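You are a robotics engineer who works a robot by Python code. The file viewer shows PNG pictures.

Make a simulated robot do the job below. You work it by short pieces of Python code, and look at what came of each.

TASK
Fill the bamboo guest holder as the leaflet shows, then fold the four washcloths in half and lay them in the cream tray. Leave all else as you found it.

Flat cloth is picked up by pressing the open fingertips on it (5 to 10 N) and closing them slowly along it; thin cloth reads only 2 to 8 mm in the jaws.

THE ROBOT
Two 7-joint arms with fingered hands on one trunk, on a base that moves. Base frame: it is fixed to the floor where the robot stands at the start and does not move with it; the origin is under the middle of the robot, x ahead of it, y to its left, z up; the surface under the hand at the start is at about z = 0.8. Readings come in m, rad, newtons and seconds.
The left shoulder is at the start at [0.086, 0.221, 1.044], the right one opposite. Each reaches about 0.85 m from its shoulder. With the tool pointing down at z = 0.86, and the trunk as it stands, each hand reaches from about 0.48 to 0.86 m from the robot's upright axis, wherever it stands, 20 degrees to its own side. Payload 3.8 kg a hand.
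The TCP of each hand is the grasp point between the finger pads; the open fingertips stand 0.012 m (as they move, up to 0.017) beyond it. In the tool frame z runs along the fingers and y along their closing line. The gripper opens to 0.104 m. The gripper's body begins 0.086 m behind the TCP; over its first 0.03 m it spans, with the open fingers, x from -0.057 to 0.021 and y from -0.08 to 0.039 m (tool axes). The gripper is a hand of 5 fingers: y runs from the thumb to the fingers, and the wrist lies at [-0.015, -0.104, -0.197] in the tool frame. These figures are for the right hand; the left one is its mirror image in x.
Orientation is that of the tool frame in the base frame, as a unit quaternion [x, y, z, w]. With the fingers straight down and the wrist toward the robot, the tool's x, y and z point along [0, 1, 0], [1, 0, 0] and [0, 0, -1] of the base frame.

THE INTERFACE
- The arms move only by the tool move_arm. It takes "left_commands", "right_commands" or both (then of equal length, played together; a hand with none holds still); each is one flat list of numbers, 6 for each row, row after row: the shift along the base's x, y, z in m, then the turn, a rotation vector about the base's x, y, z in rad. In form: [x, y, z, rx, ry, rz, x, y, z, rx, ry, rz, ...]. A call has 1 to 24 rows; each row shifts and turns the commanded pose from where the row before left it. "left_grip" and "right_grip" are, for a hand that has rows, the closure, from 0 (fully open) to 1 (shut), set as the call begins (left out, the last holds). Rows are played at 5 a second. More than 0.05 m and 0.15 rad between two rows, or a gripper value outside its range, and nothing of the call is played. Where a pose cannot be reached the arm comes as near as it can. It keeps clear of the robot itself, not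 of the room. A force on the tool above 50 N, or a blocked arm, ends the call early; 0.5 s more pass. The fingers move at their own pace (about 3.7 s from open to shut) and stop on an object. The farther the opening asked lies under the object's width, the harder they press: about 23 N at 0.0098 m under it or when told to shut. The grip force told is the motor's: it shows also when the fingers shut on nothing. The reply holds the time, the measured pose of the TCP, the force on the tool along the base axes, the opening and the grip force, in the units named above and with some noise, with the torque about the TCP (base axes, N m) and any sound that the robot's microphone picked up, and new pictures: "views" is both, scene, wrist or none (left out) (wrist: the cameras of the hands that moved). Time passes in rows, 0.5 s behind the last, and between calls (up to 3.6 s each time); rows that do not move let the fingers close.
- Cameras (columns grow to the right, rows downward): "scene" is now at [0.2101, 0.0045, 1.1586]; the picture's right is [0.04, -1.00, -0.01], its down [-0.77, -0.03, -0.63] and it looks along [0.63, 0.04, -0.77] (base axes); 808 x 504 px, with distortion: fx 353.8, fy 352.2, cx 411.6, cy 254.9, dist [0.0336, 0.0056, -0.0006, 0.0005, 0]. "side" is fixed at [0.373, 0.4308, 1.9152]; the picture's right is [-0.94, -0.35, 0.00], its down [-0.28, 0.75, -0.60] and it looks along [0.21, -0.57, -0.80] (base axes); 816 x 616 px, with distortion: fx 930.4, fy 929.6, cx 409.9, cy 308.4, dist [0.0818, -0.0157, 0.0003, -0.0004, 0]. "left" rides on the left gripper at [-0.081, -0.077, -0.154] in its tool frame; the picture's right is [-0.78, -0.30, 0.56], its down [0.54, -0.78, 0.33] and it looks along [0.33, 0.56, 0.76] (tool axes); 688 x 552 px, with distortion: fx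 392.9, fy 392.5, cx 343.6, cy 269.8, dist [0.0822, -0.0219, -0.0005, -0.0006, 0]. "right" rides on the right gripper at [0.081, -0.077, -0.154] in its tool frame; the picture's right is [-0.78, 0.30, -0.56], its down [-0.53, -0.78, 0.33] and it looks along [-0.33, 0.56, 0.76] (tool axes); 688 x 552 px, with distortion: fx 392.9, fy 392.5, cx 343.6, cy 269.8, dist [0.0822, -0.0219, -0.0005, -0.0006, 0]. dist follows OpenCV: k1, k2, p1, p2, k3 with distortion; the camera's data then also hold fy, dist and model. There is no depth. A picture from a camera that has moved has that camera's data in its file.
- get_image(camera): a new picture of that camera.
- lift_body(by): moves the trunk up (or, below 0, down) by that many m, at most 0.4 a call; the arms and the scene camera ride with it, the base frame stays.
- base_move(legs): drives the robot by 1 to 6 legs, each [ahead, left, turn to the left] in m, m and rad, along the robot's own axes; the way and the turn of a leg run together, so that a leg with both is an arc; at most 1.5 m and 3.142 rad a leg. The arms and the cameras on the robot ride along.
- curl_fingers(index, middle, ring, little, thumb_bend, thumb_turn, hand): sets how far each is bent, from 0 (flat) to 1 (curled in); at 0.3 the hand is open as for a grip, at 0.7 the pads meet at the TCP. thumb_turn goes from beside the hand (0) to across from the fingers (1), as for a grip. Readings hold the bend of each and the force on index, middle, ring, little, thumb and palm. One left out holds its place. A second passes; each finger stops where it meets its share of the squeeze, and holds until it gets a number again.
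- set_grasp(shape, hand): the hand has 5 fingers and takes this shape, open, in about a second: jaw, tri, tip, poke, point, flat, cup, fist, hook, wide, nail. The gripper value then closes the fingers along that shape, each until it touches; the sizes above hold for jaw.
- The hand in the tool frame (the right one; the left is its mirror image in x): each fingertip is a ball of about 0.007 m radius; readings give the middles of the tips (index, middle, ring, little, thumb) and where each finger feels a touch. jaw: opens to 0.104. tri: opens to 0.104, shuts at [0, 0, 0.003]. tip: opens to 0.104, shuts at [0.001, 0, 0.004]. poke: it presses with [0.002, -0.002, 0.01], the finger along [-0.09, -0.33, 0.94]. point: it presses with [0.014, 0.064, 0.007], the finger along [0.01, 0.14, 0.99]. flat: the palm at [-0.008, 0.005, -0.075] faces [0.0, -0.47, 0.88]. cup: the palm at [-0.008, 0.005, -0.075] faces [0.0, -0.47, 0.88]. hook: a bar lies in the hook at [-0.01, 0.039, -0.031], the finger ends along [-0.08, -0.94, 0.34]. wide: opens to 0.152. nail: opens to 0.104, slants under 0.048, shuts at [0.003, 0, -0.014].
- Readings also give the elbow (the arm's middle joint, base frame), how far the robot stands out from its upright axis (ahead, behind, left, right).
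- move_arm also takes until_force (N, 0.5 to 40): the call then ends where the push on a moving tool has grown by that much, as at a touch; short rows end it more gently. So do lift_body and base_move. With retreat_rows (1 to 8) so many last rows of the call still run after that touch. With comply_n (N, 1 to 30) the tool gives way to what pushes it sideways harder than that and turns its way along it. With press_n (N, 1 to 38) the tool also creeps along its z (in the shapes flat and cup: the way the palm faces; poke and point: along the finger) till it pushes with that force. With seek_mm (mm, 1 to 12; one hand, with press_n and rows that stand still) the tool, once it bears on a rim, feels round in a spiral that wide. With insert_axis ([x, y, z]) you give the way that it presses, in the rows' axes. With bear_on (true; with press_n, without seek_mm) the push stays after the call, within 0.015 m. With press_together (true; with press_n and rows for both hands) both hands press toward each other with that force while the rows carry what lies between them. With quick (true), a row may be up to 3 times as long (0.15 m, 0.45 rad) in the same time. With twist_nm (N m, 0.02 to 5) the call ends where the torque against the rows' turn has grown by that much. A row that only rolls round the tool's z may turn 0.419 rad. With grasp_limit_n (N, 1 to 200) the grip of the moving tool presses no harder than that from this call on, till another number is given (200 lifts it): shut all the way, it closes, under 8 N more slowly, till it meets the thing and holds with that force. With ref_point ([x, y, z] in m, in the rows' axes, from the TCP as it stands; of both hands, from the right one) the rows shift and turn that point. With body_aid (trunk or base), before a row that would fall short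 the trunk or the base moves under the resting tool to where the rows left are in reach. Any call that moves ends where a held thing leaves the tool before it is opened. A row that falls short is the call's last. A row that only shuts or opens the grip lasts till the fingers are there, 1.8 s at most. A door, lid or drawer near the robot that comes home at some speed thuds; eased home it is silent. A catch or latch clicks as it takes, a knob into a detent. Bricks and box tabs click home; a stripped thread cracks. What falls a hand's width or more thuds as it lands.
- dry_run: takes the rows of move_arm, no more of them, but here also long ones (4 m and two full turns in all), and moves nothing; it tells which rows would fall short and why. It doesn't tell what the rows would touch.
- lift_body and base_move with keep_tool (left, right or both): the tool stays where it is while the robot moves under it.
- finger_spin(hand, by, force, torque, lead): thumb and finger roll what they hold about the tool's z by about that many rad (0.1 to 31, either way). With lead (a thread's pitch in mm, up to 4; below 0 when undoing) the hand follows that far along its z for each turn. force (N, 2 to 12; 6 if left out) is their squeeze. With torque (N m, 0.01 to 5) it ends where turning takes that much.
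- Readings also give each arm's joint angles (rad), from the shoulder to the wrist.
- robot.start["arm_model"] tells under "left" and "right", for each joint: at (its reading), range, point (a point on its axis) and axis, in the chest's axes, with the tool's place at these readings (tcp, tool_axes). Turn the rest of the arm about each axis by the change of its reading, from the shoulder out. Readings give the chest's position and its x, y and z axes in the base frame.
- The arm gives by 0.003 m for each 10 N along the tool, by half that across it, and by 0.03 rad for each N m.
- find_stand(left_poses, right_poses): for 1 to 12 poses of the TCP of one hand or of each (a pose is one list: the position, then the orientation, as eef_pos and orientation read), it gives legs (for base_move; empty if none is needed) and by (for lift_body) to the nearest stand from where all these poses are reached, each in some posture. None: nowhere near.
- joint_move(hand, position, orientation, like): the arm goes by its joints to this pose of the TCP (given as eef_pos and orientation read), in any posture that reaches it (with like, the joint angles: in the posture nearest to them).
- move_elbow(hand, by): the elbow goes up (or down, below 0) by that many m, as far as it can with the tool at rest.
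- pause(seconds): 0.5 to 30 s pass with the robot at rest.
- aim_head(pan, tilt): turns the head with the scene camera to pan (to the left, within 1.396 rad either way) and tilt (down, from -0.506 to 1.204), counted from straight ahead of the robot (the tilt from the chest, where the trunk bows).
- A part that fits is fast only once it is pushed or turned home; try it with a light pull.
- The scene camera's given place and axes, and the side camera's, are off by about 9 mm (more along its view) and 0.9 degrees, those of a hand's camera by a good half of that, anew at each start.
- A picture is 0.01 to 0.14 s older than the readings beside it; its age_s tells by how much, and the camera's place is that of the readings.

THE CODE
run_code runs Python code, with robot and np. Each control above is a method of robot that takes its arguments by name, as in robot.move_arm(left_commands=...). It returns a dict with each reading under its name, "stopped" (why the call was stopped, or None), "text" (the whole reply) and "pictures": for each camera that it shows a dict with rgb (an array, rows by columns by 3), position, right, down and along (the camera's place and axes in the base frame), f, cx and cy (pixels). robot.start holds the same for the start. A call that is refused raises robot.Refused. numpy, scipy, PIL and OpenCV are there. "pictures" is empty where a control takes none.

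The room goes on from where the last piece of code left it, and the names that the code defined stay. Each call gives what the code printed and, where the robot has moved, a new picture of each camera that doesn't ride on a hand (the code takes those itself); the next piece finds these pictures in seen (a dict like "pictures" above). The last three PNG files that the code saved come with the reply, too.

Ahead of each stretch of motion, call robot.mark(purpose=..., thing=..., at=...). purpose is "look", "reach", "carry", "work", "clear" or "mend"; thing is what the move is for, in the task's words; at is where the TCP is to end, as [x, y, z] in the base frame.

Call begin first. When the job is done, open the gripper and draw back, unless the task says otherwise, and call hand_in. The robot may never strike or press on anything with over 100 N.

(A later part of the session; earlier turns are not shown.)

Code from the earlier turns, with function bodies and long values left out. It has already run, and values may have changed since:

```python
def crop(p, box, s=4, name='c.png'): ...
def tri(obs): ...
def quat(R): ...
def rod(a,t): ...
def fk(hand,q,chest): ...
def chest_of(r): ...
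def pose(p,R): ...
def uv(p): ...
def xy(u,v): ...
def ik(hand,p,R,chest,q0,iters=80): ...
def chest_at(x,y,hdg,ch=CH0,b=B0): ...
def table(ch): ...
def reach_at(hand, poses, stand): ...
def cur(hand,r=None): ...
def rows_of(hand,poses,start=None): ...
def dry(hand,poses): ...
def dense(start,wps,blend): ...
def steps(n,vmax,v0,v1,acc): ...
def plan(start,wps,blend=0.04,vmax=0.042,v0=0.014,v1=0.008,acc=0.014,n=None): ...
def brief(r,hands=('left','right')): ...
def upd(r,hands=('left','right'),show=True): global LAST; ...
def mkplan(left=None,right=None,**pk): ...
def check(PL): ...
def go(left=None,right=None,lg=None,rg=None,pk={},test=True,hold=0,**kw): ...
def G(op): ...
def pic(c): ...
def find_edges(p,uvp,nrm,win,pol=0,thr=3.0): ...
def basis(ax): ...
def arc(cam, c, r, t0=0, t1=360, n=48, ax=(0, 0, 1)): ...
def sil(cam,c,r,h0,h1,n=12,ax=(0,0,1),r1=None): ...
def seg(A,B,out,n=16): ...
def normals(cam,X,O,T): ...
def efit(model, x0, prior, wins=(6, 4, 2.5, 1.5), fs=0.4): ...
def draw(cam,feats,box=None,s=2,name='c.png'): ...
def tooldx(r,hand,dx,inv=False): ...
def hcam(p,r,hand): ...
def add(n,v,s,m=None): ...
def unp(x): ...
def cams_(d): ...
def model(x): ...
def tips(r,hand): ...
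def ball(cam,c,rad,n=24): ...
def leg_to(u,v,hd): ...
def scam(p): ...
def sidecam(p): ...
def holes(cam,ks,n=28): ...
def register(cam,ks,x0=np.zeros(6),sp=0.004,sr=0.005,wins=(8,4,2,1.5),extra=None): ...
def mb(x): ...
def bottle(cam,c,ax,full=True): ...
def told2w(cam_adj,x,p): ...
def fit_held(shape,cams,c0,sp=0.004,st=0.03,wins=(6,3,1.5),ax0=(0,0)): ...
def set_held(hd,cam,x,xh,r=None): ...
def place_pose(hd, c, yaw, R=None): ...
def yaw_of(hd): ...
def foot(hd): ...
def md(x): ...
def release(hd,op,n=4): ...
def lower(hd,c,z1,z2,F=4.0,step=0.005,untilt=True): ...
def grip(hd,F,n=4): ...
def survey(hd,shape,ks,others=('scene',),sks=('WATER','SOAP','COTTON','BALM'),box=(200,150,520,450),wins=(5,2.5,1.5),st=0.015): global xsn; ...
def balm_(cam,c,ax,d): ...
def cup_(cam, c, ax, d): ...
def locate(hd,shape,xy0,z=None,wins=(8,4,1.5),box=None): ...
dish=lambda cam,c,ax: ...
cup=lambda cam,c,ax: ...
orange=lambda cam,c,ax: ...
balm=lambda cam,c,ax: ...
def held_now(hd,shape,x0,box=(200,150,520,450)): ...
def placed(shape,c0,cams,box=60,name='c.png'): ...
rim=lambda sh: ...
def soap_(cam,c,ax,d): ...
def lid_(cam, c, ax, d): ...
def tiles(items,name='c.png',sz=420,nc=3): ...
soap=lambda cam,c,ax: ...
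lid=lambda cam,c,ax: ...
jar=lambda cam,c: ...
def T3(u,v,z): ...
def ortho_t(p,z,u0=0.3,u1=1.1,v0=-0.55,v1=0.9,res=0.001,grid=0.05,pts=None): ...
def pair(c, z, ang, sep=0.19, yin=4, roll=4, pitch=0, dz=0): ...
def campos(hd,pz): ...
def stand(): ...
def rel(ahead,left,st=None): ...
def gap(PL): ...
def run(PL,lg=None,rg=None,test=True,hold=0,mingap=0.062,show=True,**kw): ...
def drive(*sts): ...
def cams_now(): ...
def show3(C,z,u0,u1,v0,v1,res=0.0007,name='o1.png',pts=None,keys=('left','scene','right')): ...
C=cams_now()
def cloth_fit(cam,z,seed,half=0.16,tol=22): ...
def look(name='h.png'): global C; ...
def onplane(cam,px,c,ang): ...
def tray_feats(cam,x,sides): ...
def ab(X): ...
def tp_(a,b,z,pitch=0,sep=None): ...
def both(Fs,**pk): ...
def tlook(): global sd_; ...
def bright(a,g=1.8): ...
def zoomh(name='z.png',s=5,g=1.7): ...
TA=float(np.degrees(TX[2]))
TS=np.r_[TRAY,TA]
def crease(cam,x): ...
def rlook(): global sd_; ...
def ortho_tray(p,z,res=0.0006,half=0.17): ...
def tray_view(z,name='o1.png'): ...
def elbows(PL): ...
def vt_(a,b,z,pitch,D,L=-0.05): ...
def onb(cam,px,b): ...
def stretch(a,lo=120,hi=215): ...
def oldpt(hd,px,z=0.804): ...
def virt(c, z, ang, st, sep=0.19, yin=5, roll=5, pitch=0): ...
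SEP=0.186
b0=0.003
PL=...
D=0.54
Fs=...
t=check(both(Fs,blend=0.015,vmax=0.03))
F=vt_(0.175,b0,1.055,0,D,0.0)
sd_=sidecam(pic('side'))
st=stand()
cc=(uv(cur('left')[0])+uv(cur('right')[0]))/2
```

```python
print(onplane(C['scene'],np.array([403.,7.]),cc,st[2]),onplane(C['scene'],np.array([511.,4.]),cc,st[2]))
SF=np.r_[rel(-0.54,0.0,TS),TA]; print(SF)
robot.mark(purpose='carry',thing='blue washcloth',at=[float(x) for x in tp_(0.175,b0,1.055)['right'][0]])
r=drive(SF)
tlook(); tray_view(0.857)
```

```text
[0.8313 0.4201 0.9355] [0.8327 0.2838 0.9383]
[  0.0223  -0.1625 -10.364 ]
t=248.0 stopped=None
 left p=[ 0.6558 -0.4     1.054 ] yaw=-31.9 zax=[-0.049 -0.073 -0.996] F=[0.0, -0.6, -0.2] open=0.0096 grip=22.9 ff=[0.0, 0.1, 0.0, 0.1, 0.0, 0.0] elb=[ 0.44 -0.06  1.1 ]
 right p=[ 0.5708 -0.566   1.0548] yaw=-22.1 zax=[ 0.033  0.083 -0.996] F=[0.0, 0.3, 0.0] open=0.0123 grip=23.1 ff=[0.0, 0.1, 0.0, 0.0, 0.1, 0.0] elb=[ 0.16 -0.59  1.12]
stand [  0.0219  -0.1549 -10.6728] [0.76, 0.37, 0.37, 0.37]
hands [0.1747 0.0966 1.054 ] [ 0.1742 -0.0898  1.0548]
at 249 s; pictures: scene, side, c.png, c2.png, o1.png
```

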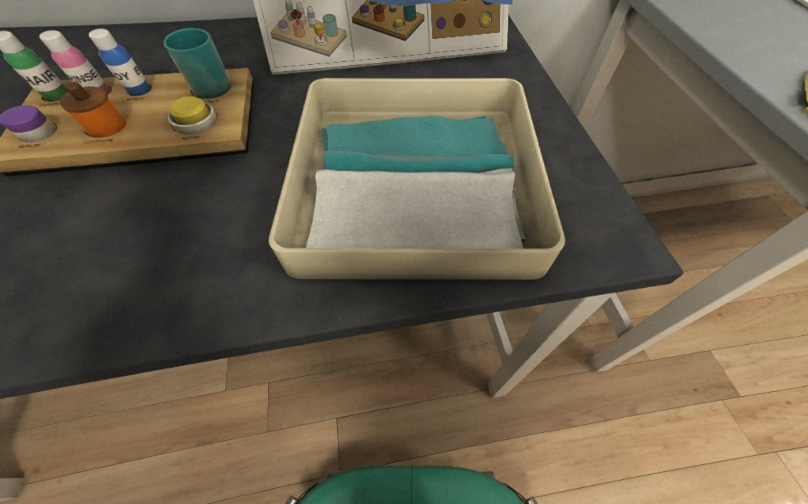

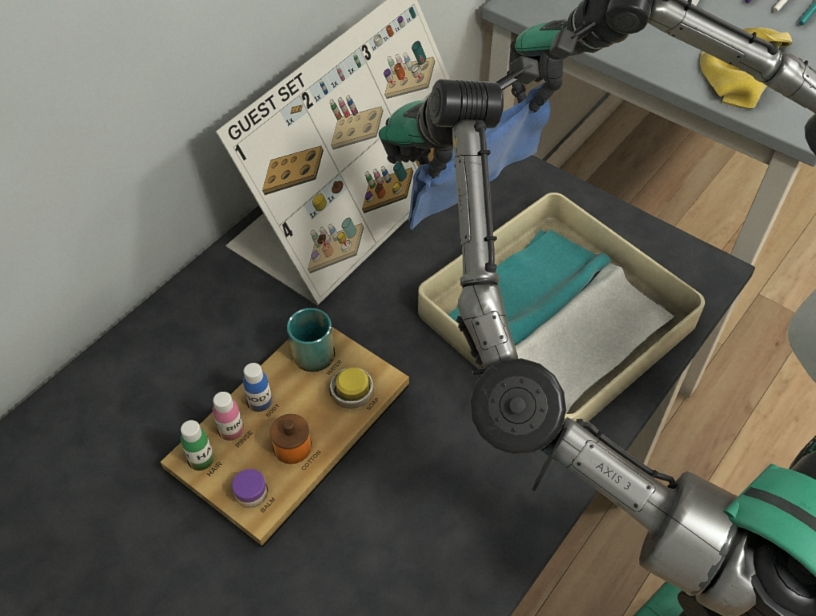

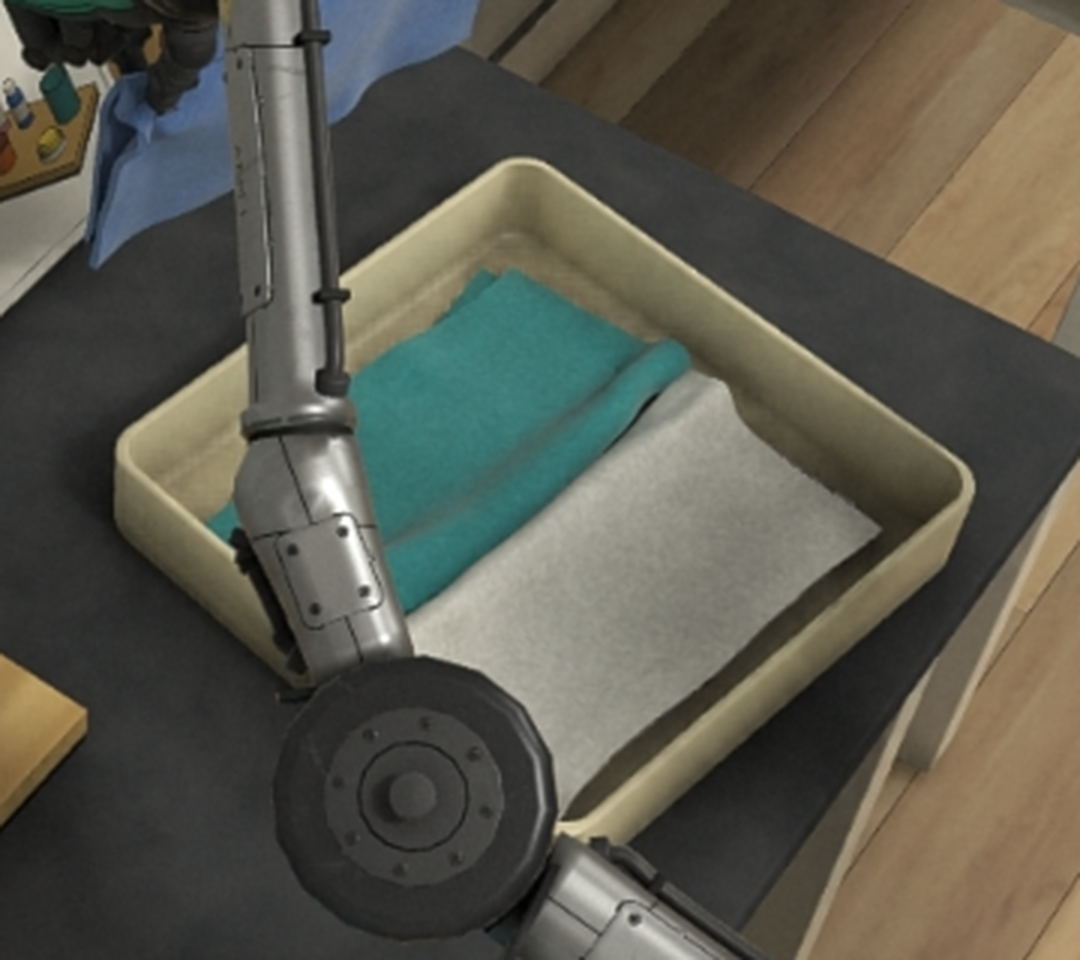

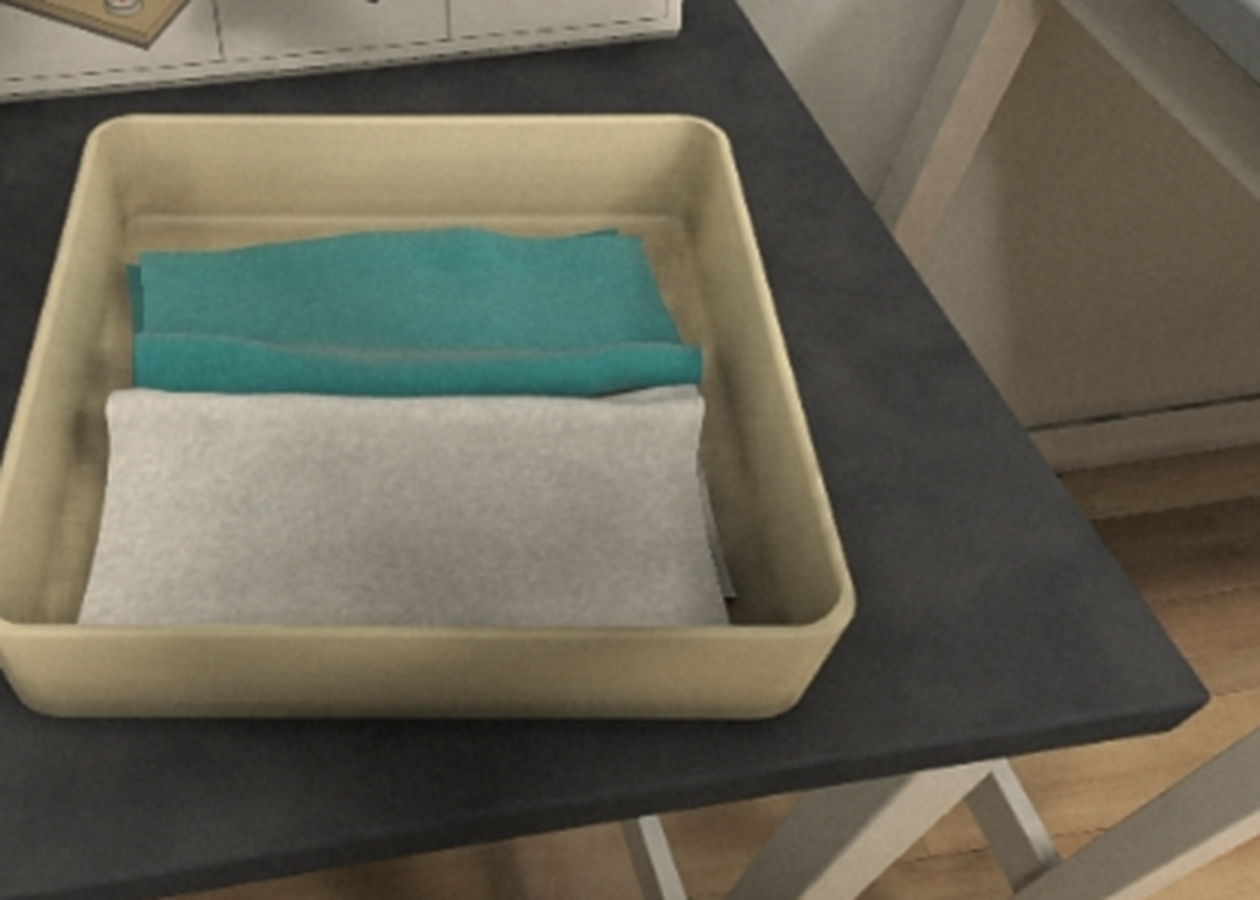

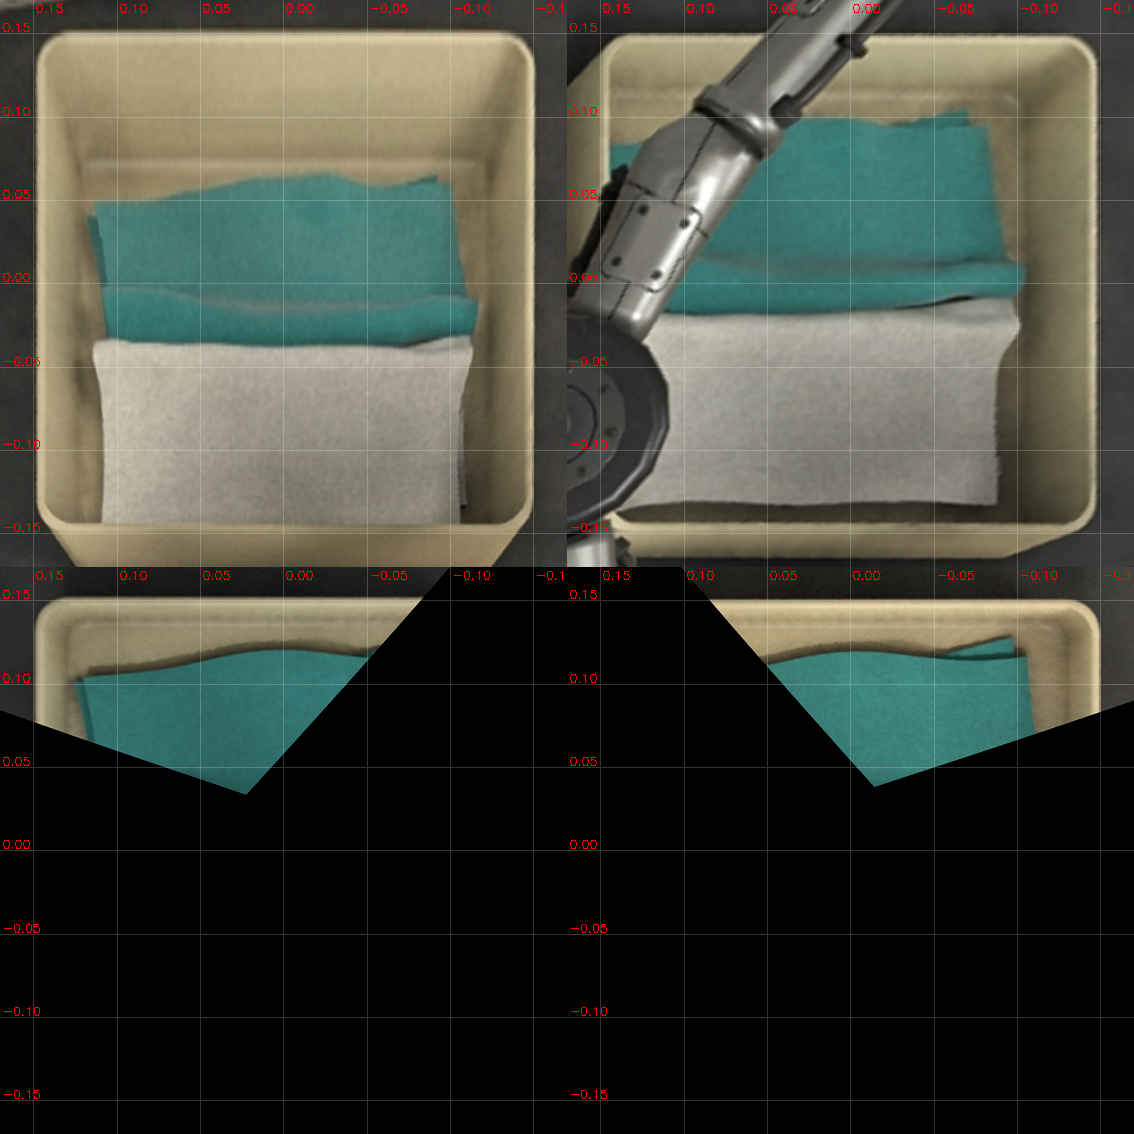

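```python
look()
XL,e=tri([(sd_,np.array([411.5,229.])),(C['left'],np.array([383,390.]))]); print(ab(XL),e)
XR,e=tri([(sd_,np.array([537,151.5])),(C['scene'],np.array([511,4.])),(C['right'],np.array([1043-688,413.]))]); print(ab(XR),e)
print(onb(sd_,[411.5,229],0.125),onb(sd_,[537,151.5],-0.125))
```

```text
[0.1802 0.1252 0.9424] [0.19596511899181027, 0.39185162169087073]
[ 0.1838 -0.1379  0.9348] [8.93583283845799, 11.476635834600506, 32.55601100579572]
[0.1802 0.125  0.942 ] [ 0.1744 -0.125   0.9317]
at 249 s; pictures: h.png
```

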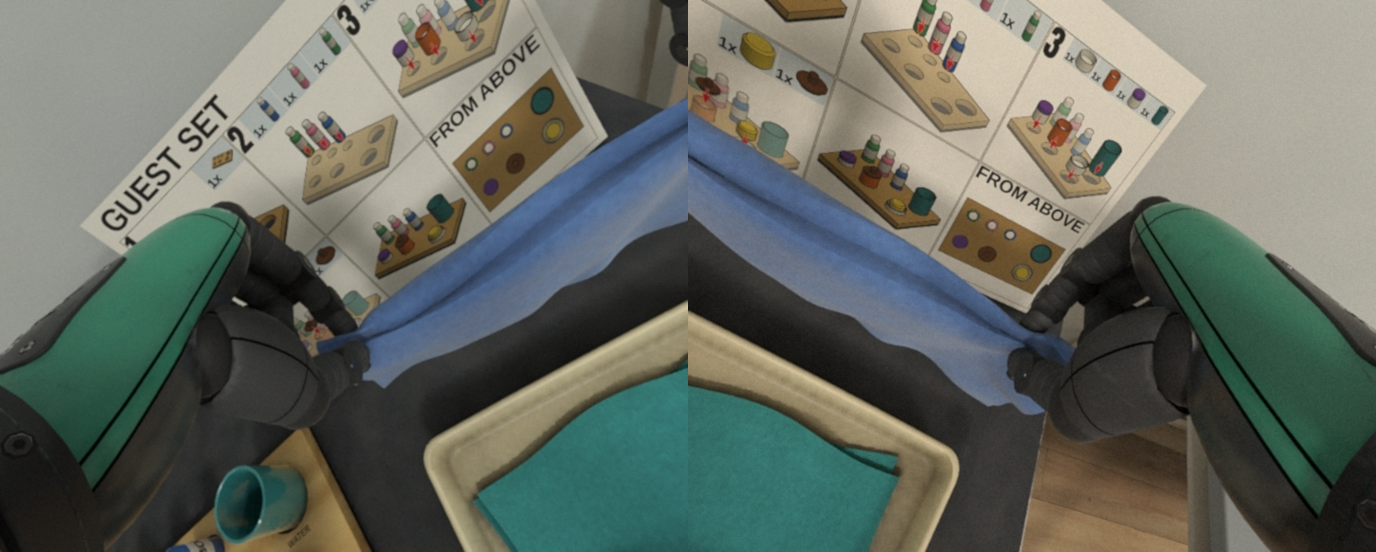

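```python
b0=0.002
Fs=[tp_(0.175,b0,0.99,3),tp_(0.172,b0,0.937,8),tp_(0.10,b0,0.898,20),tp_(0.04,b0,0.868,28)]
PL=both(Fs,blend=[.02,.025,.03],vmax=.022,v0=.01,v1=.008,acc=.005)
print(len(PL['left']),gap(PL))
robot.mark(purpose='carry',thing='blue washcloth',at=[float(x) for x in tp_(0.028,b0,0.856,28)['right'][0]])
r=run(PL)
tlook(); tray_view(0.825); look()
```

```text
17 0.06539434575160694
t=252.5 stopped=None
 left p=[ 0.5341 -0.3398  0.8677] yaw=-32.7 zax=[ 0.372 -0.284 -0.884] F=[0.0, -0.5, -0.1] open=0.0051 grip=23.0 ff=[0.1, 0.0, 0.1, 0.0, 0.0, 0.0] elb=[0.42 0.11 0.97]
 right p=[ 0.4499 -0.5054  0.868 ] yaw=-21.4 zax=[ 0.45  -0.13  -0.883] F=[0.6, -0.6, 0.7] open=0.0106 grip=22.7 ff=[0.0, 0.0, 0.0, 0.1, 0.0, 0.0] elb=[ 0.02 -0.68  1.01]
 left joints allow a turn about the tool's z of: [4.189, -1.745] | right joints allow a turn about the tool's z of: [1.745, -0.873]
hands [0.039  0.0951 0.8677] [ 0.039  -0.0907  0.868 ]
at 253 s; pictures: scene, side, c2.png, o1.png, h.png
```

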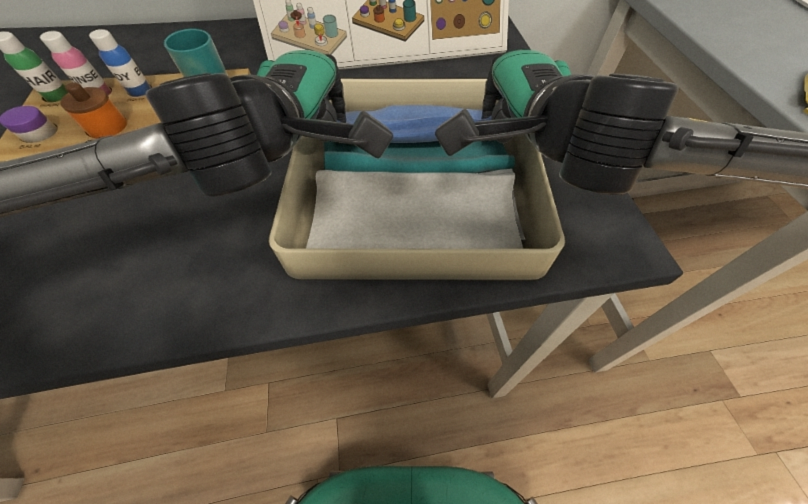

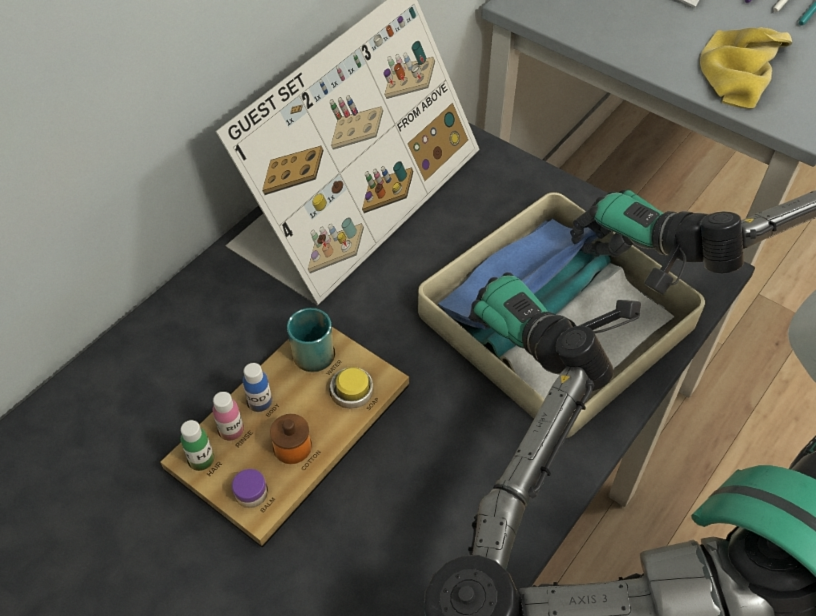

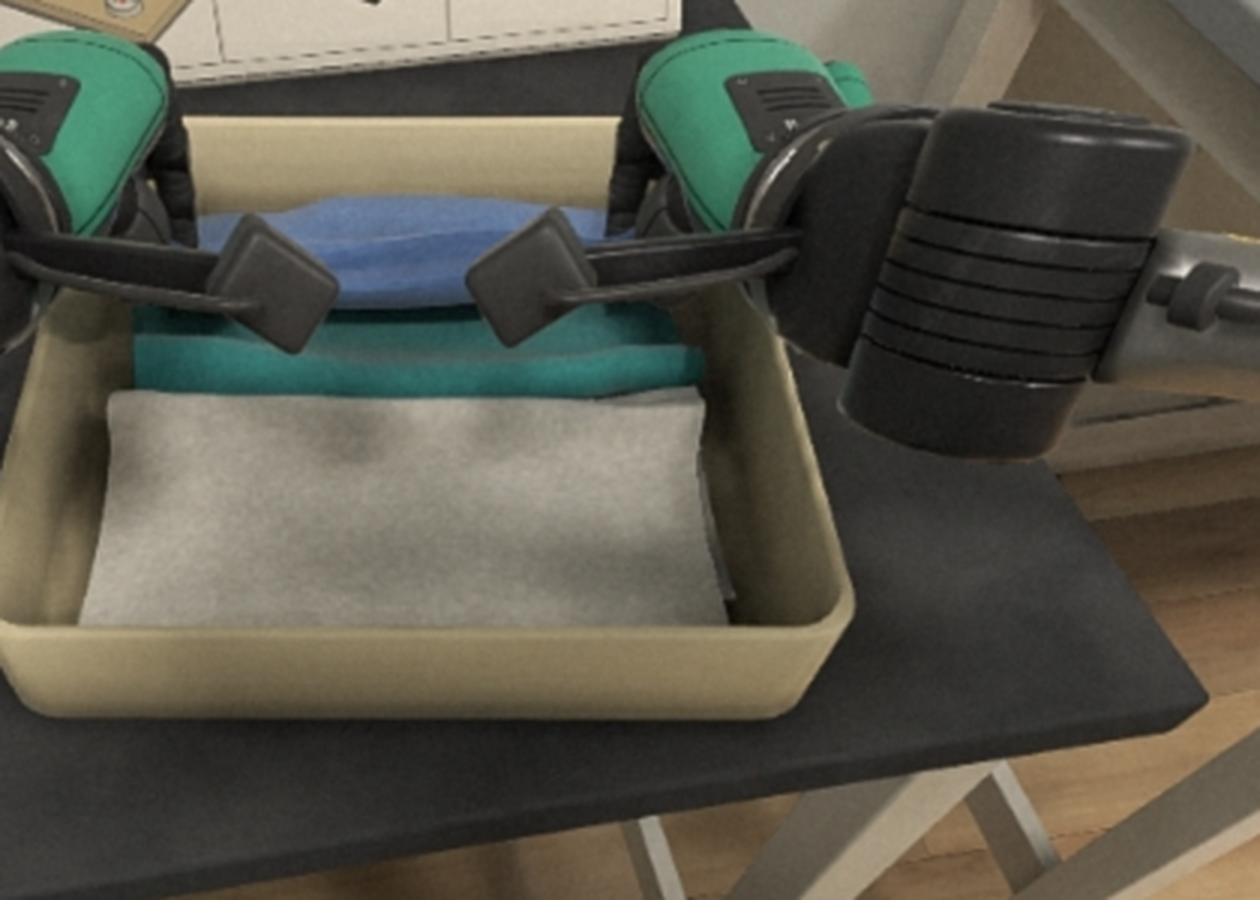

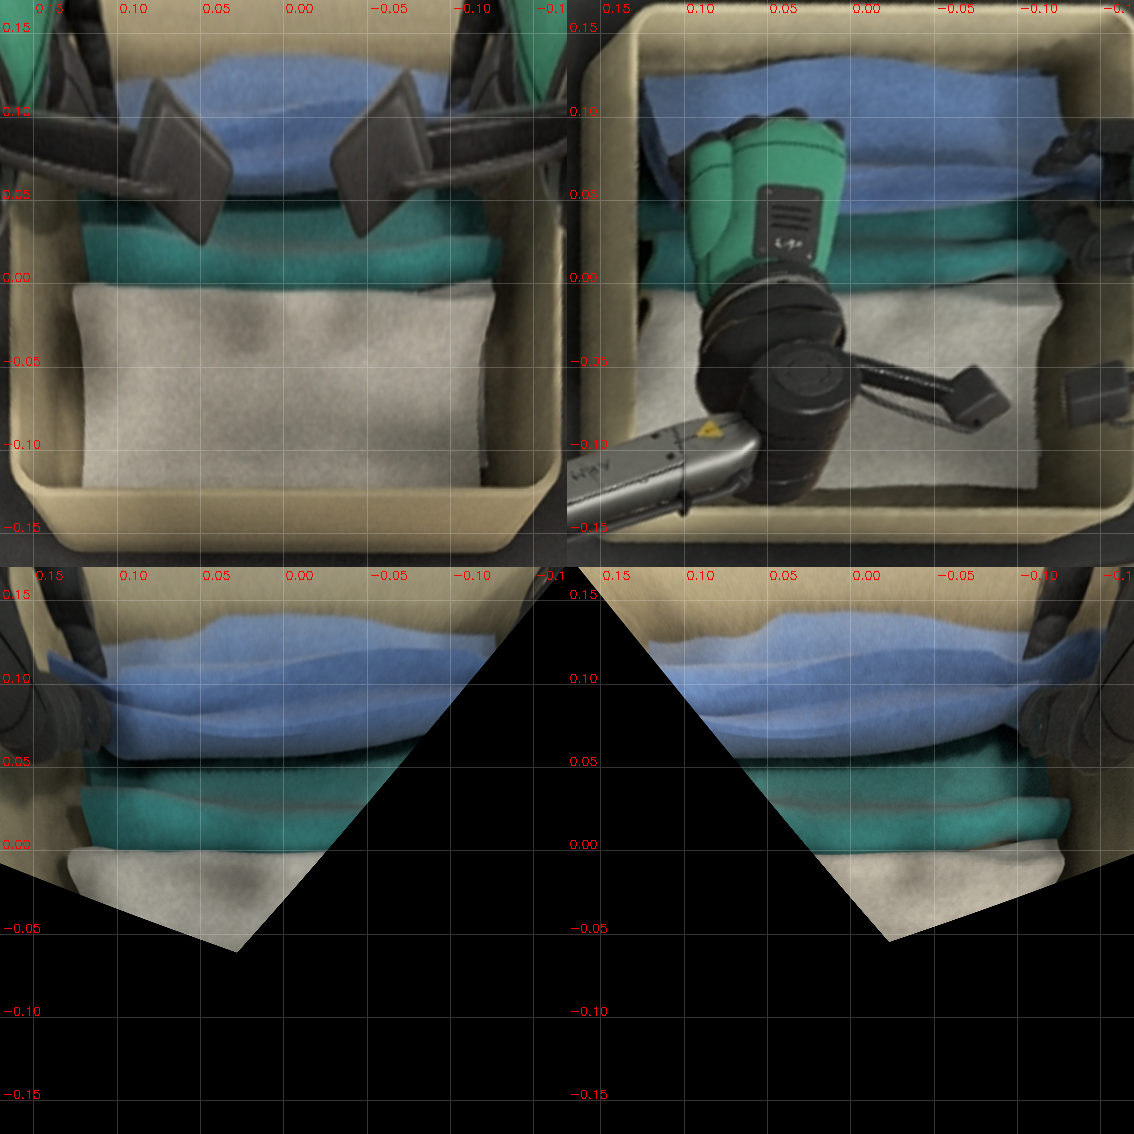

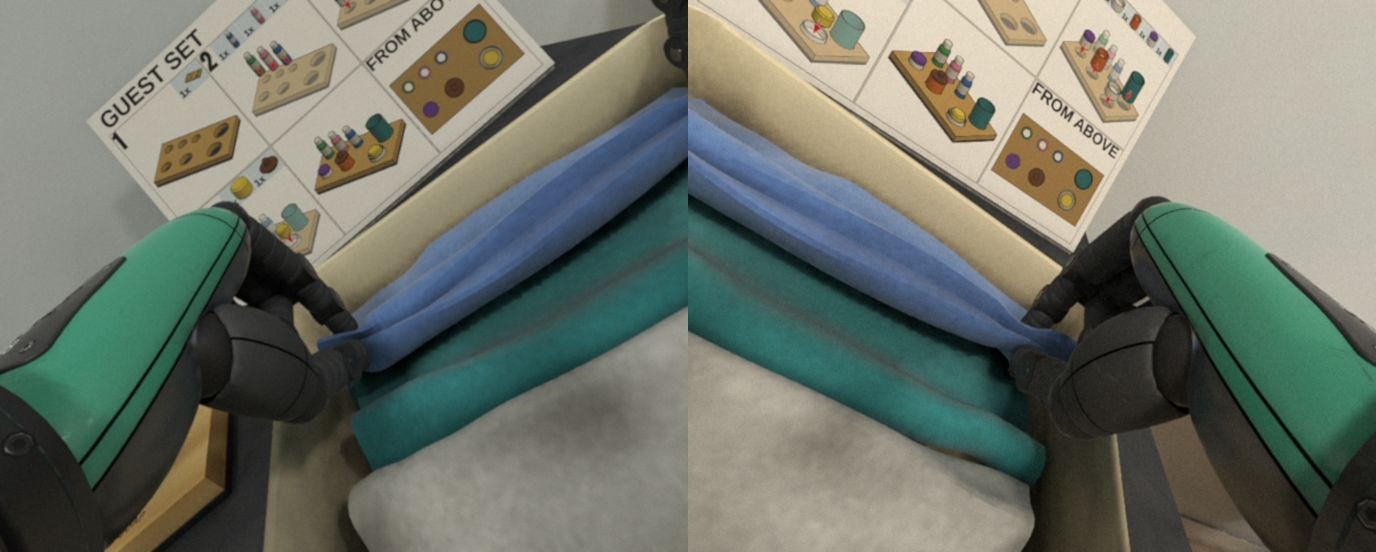

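```python
PL=both([tp_(0.026,b0,0.852,28)],vmax=.007,v0=.005,v1=.004,acc=.003)
r=run(PL,until_force=3.5)
tlook(); crop(sd_,(420,200,640,370),6,'c.png'); tray_view(0.825); look()
crop(sd_,(420,200,640,370),6,'c.png')
```

```text
t=254.1 stopped=None
 left p=[ 0.5233 -0.3333  0.8521] yaw=-32.7 zax=[ 0.372 -0.284 -0.884] F=[0.1, -0.9, 0.0] open=0.0051 grip=22.9 ff=[0.0, 0.1, 0.0, 0.1, 0.0, 0.0] elb=[0.41 0.11 0.96]
 right p=[ 0.4382 -0.4999  0.8524] yaw=-21.6 zax=[ 0.448 -0.13  -0.885] F=[0.8, -0.3, 0.6] open=0.0106 grip=23.1 ff=[0.0, 0.0, 0.0, 0.0, 0.0, 0.0] elb=[ 0.02 -0.68  1.  ]
 left joints allow a turn about the tool's z of: [4.189, -1.571] | right joints allow a turn about the tool's z of: [1.745, -0.873]
hands [0.0264 0.096  0.8521] [ 0.0261 -0.0911  0.8524]
at 254 s; pictures: scene, side, o1.png, h.png, c.png
```

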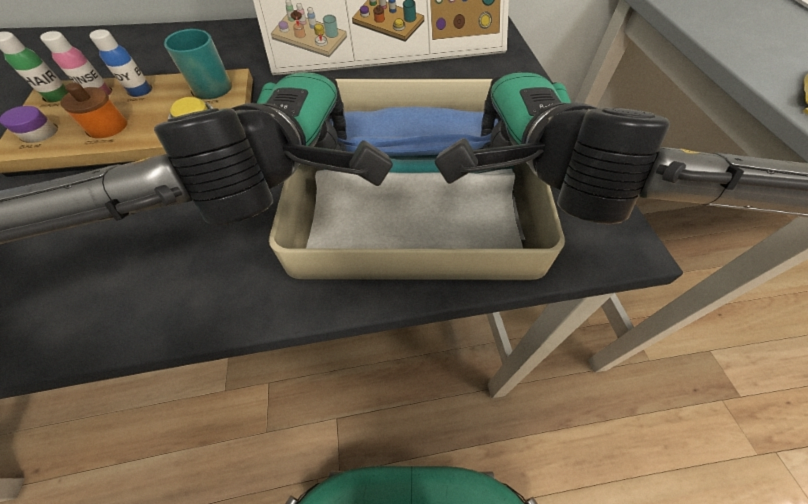

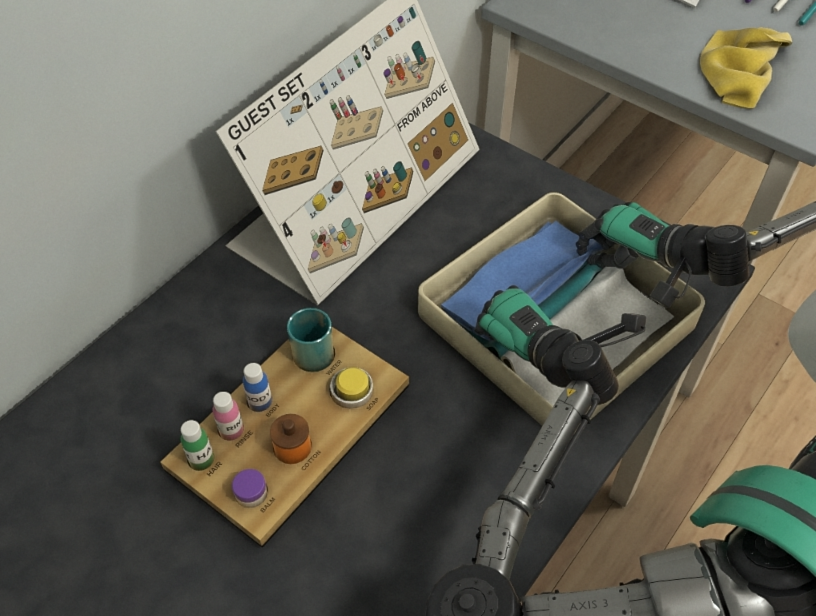

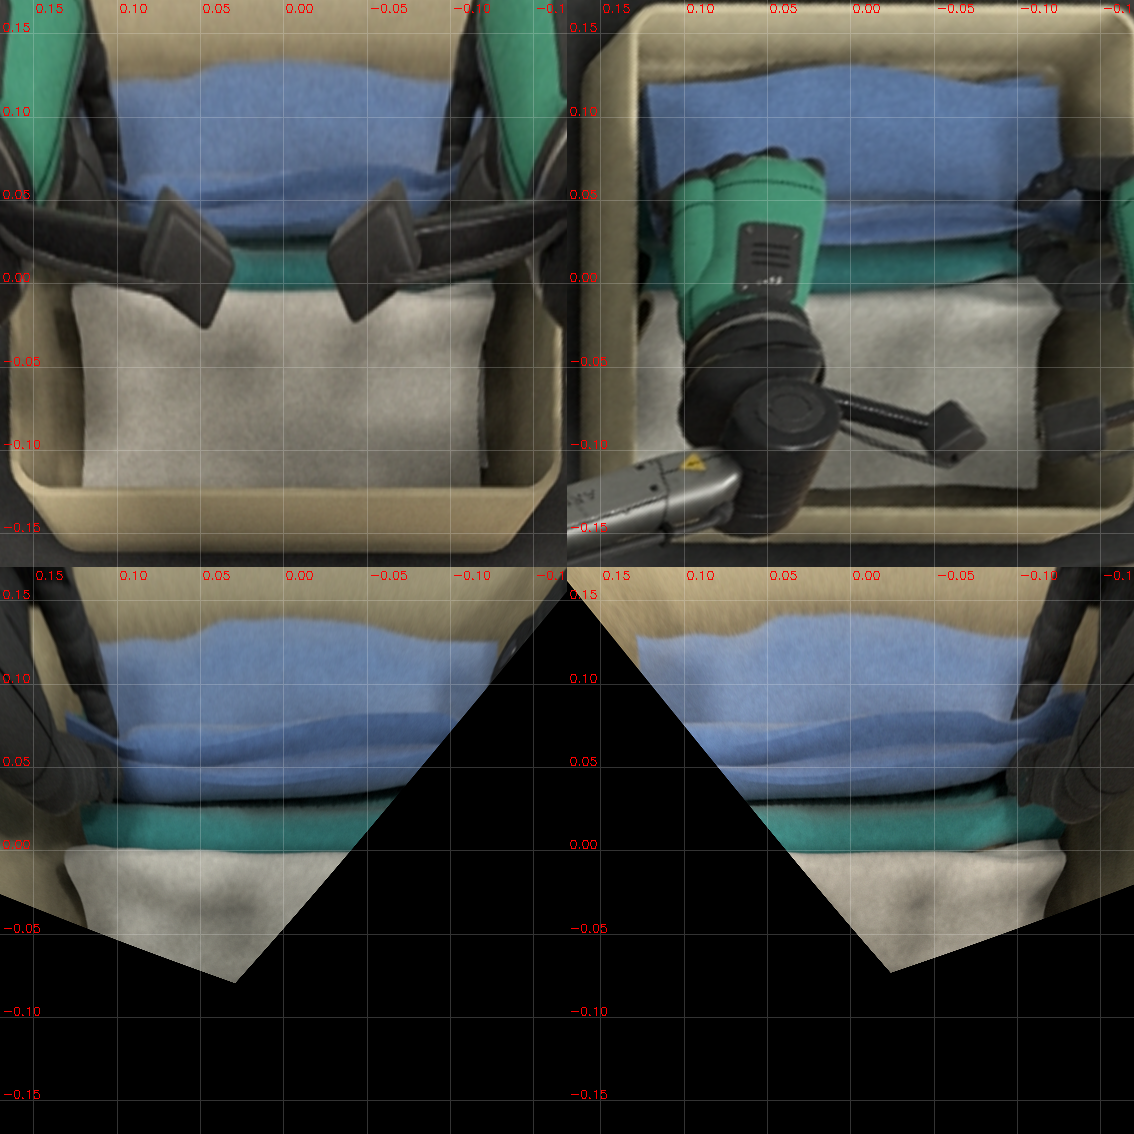

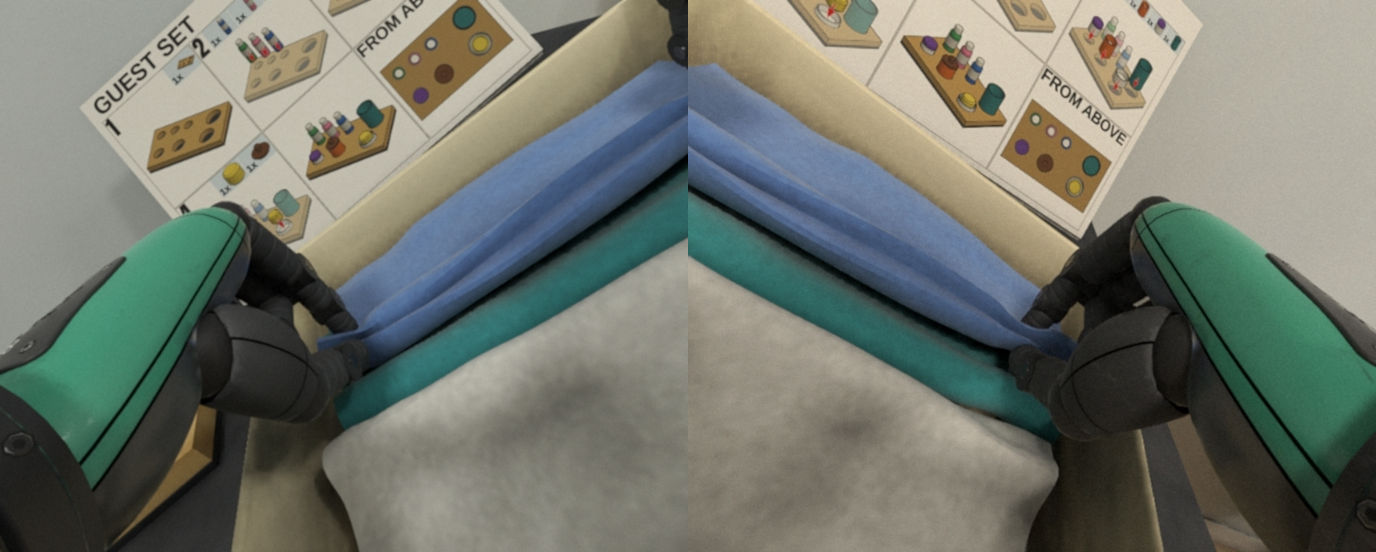

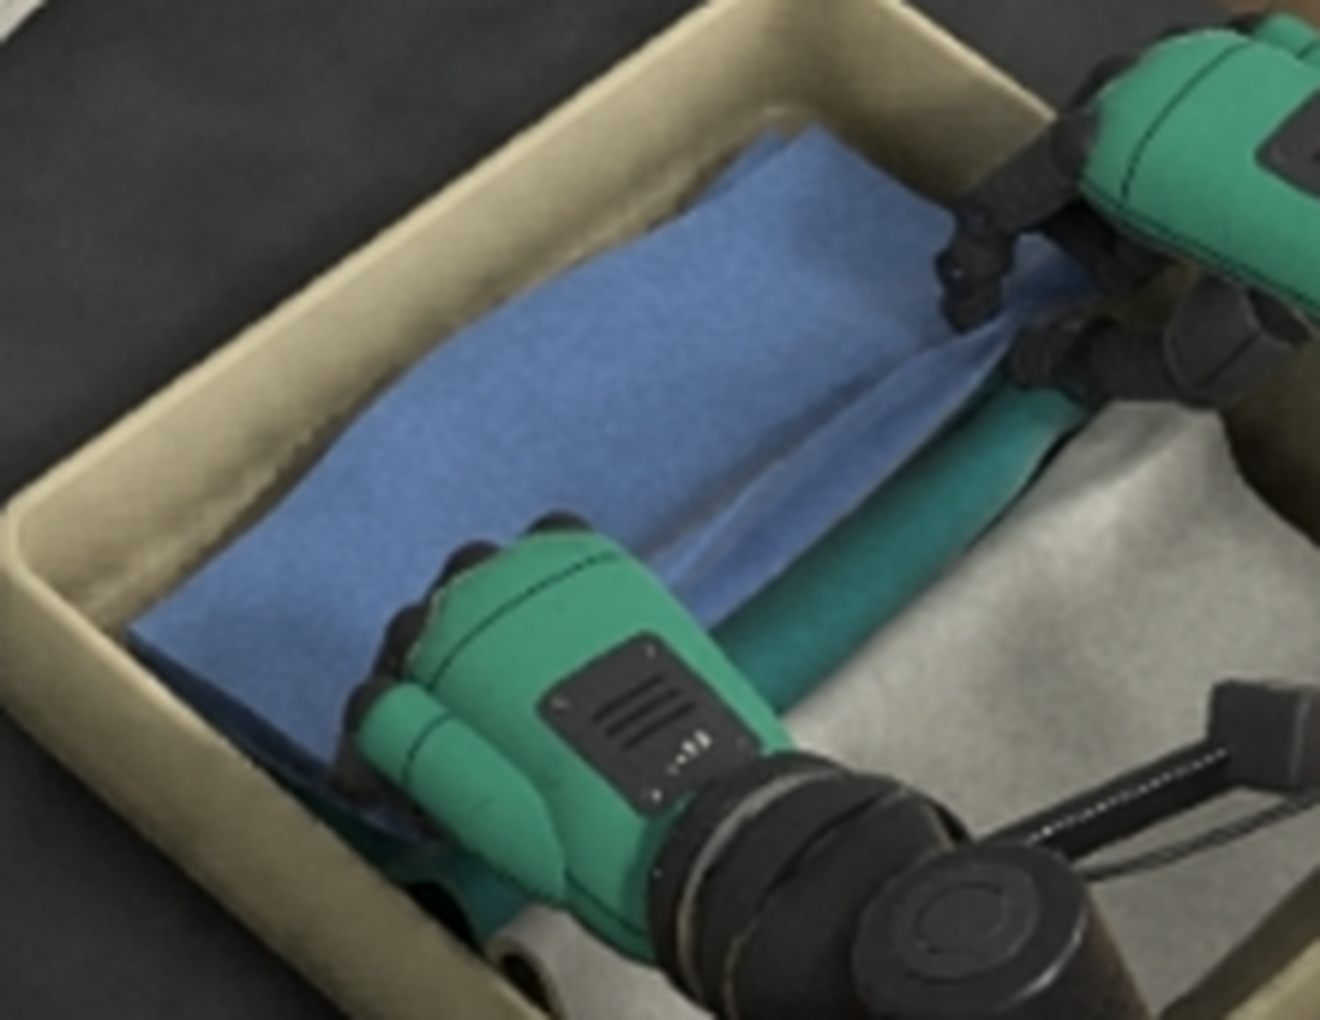

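```python
robot.mark(purpose='clear',thing='blue washcloth',at=[float(x) for x in tp_(0.005,b0,0.90,12)['right'][0]])
PL=both([tp_(0.024,b0,0.860,25)],vmax=.003,v0=.001,v1=.003,acc=.001,n=5)
r=run(PL,lg=G(0.04),rg=G(0.04),until_force=4)
PL=both([tp_(0.004,b0,0.90,12)],vmax=.016,v0=.006,v1=.008,acc=.004)
r=run(PL)
tlook(); tray_view(0.828); look()
crop(sd_,(420,200,640,370),6,'c.png')
```

```text
t=256.1 stopped=None
 left p=[ 0.5199 -0.3344  0.8599] yaw=-32.4 zax=[ 0.329 -0.27  -0.905] F=[0.1, -0.1, 0.0] open=0.0413 grip=0.1 ff=[0.1, 0.1, 0.1, 0.0, 0.1, 0.0] elb=[0.42 0.11 0.97]
 right p=[ 0.4369 -0.4997  0.8597] yaw=-21.1 zax=[ 0.412 -0.115 -0.904] F=[0.3, -0.9, 0.5] open=0.0414 grip=0.0 ff=[0.0, 0.0, 0.1, 0.0, 0.1, 0.1] elb=[ 0.02 -0.68  1.01]
 left joints allow a turn about the tool's z of: [4.189, -1.745] | right joints allow a turn about the tool's z of: [1.745, -0.873]
t=258.1 stopped=None
 left p=[ 0.5032 -0.3239  0.9001] yaw=-32.0 zax=[ 0.14  -0.164 -0.977] F=[0.3, 0.1, 0.0] open=0.0413 grip=0.1 ff=[0.0, 0.0, 0.1, 0.0, 0.1, 0.1] elb=[0.43 0.09 1.  ]
 right p=[ 0.4184 -0.4898  0.9003] yaw=-21.6 zax=[ 0.214 -0.01  -0.977] F=[0.1, -0.4, 0.1] open=0.0414 grip=0.0 ff=[0.0, 0.0, 0.0, 0.1, 0.1, 0.0] elb=[ 0.03 -0.68  1.04]
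 left joints allow a turn about the tool's z of: [4.014, -1.92] | right joints allow a turn about the tool's z of: [1.92, -3.84]
hands [0.0042 0.0953 0.9001] [ 0.0039 -0.091   0.9003]
at 258 s; pictures: scene, side, o1.png, h.png, c.png
```

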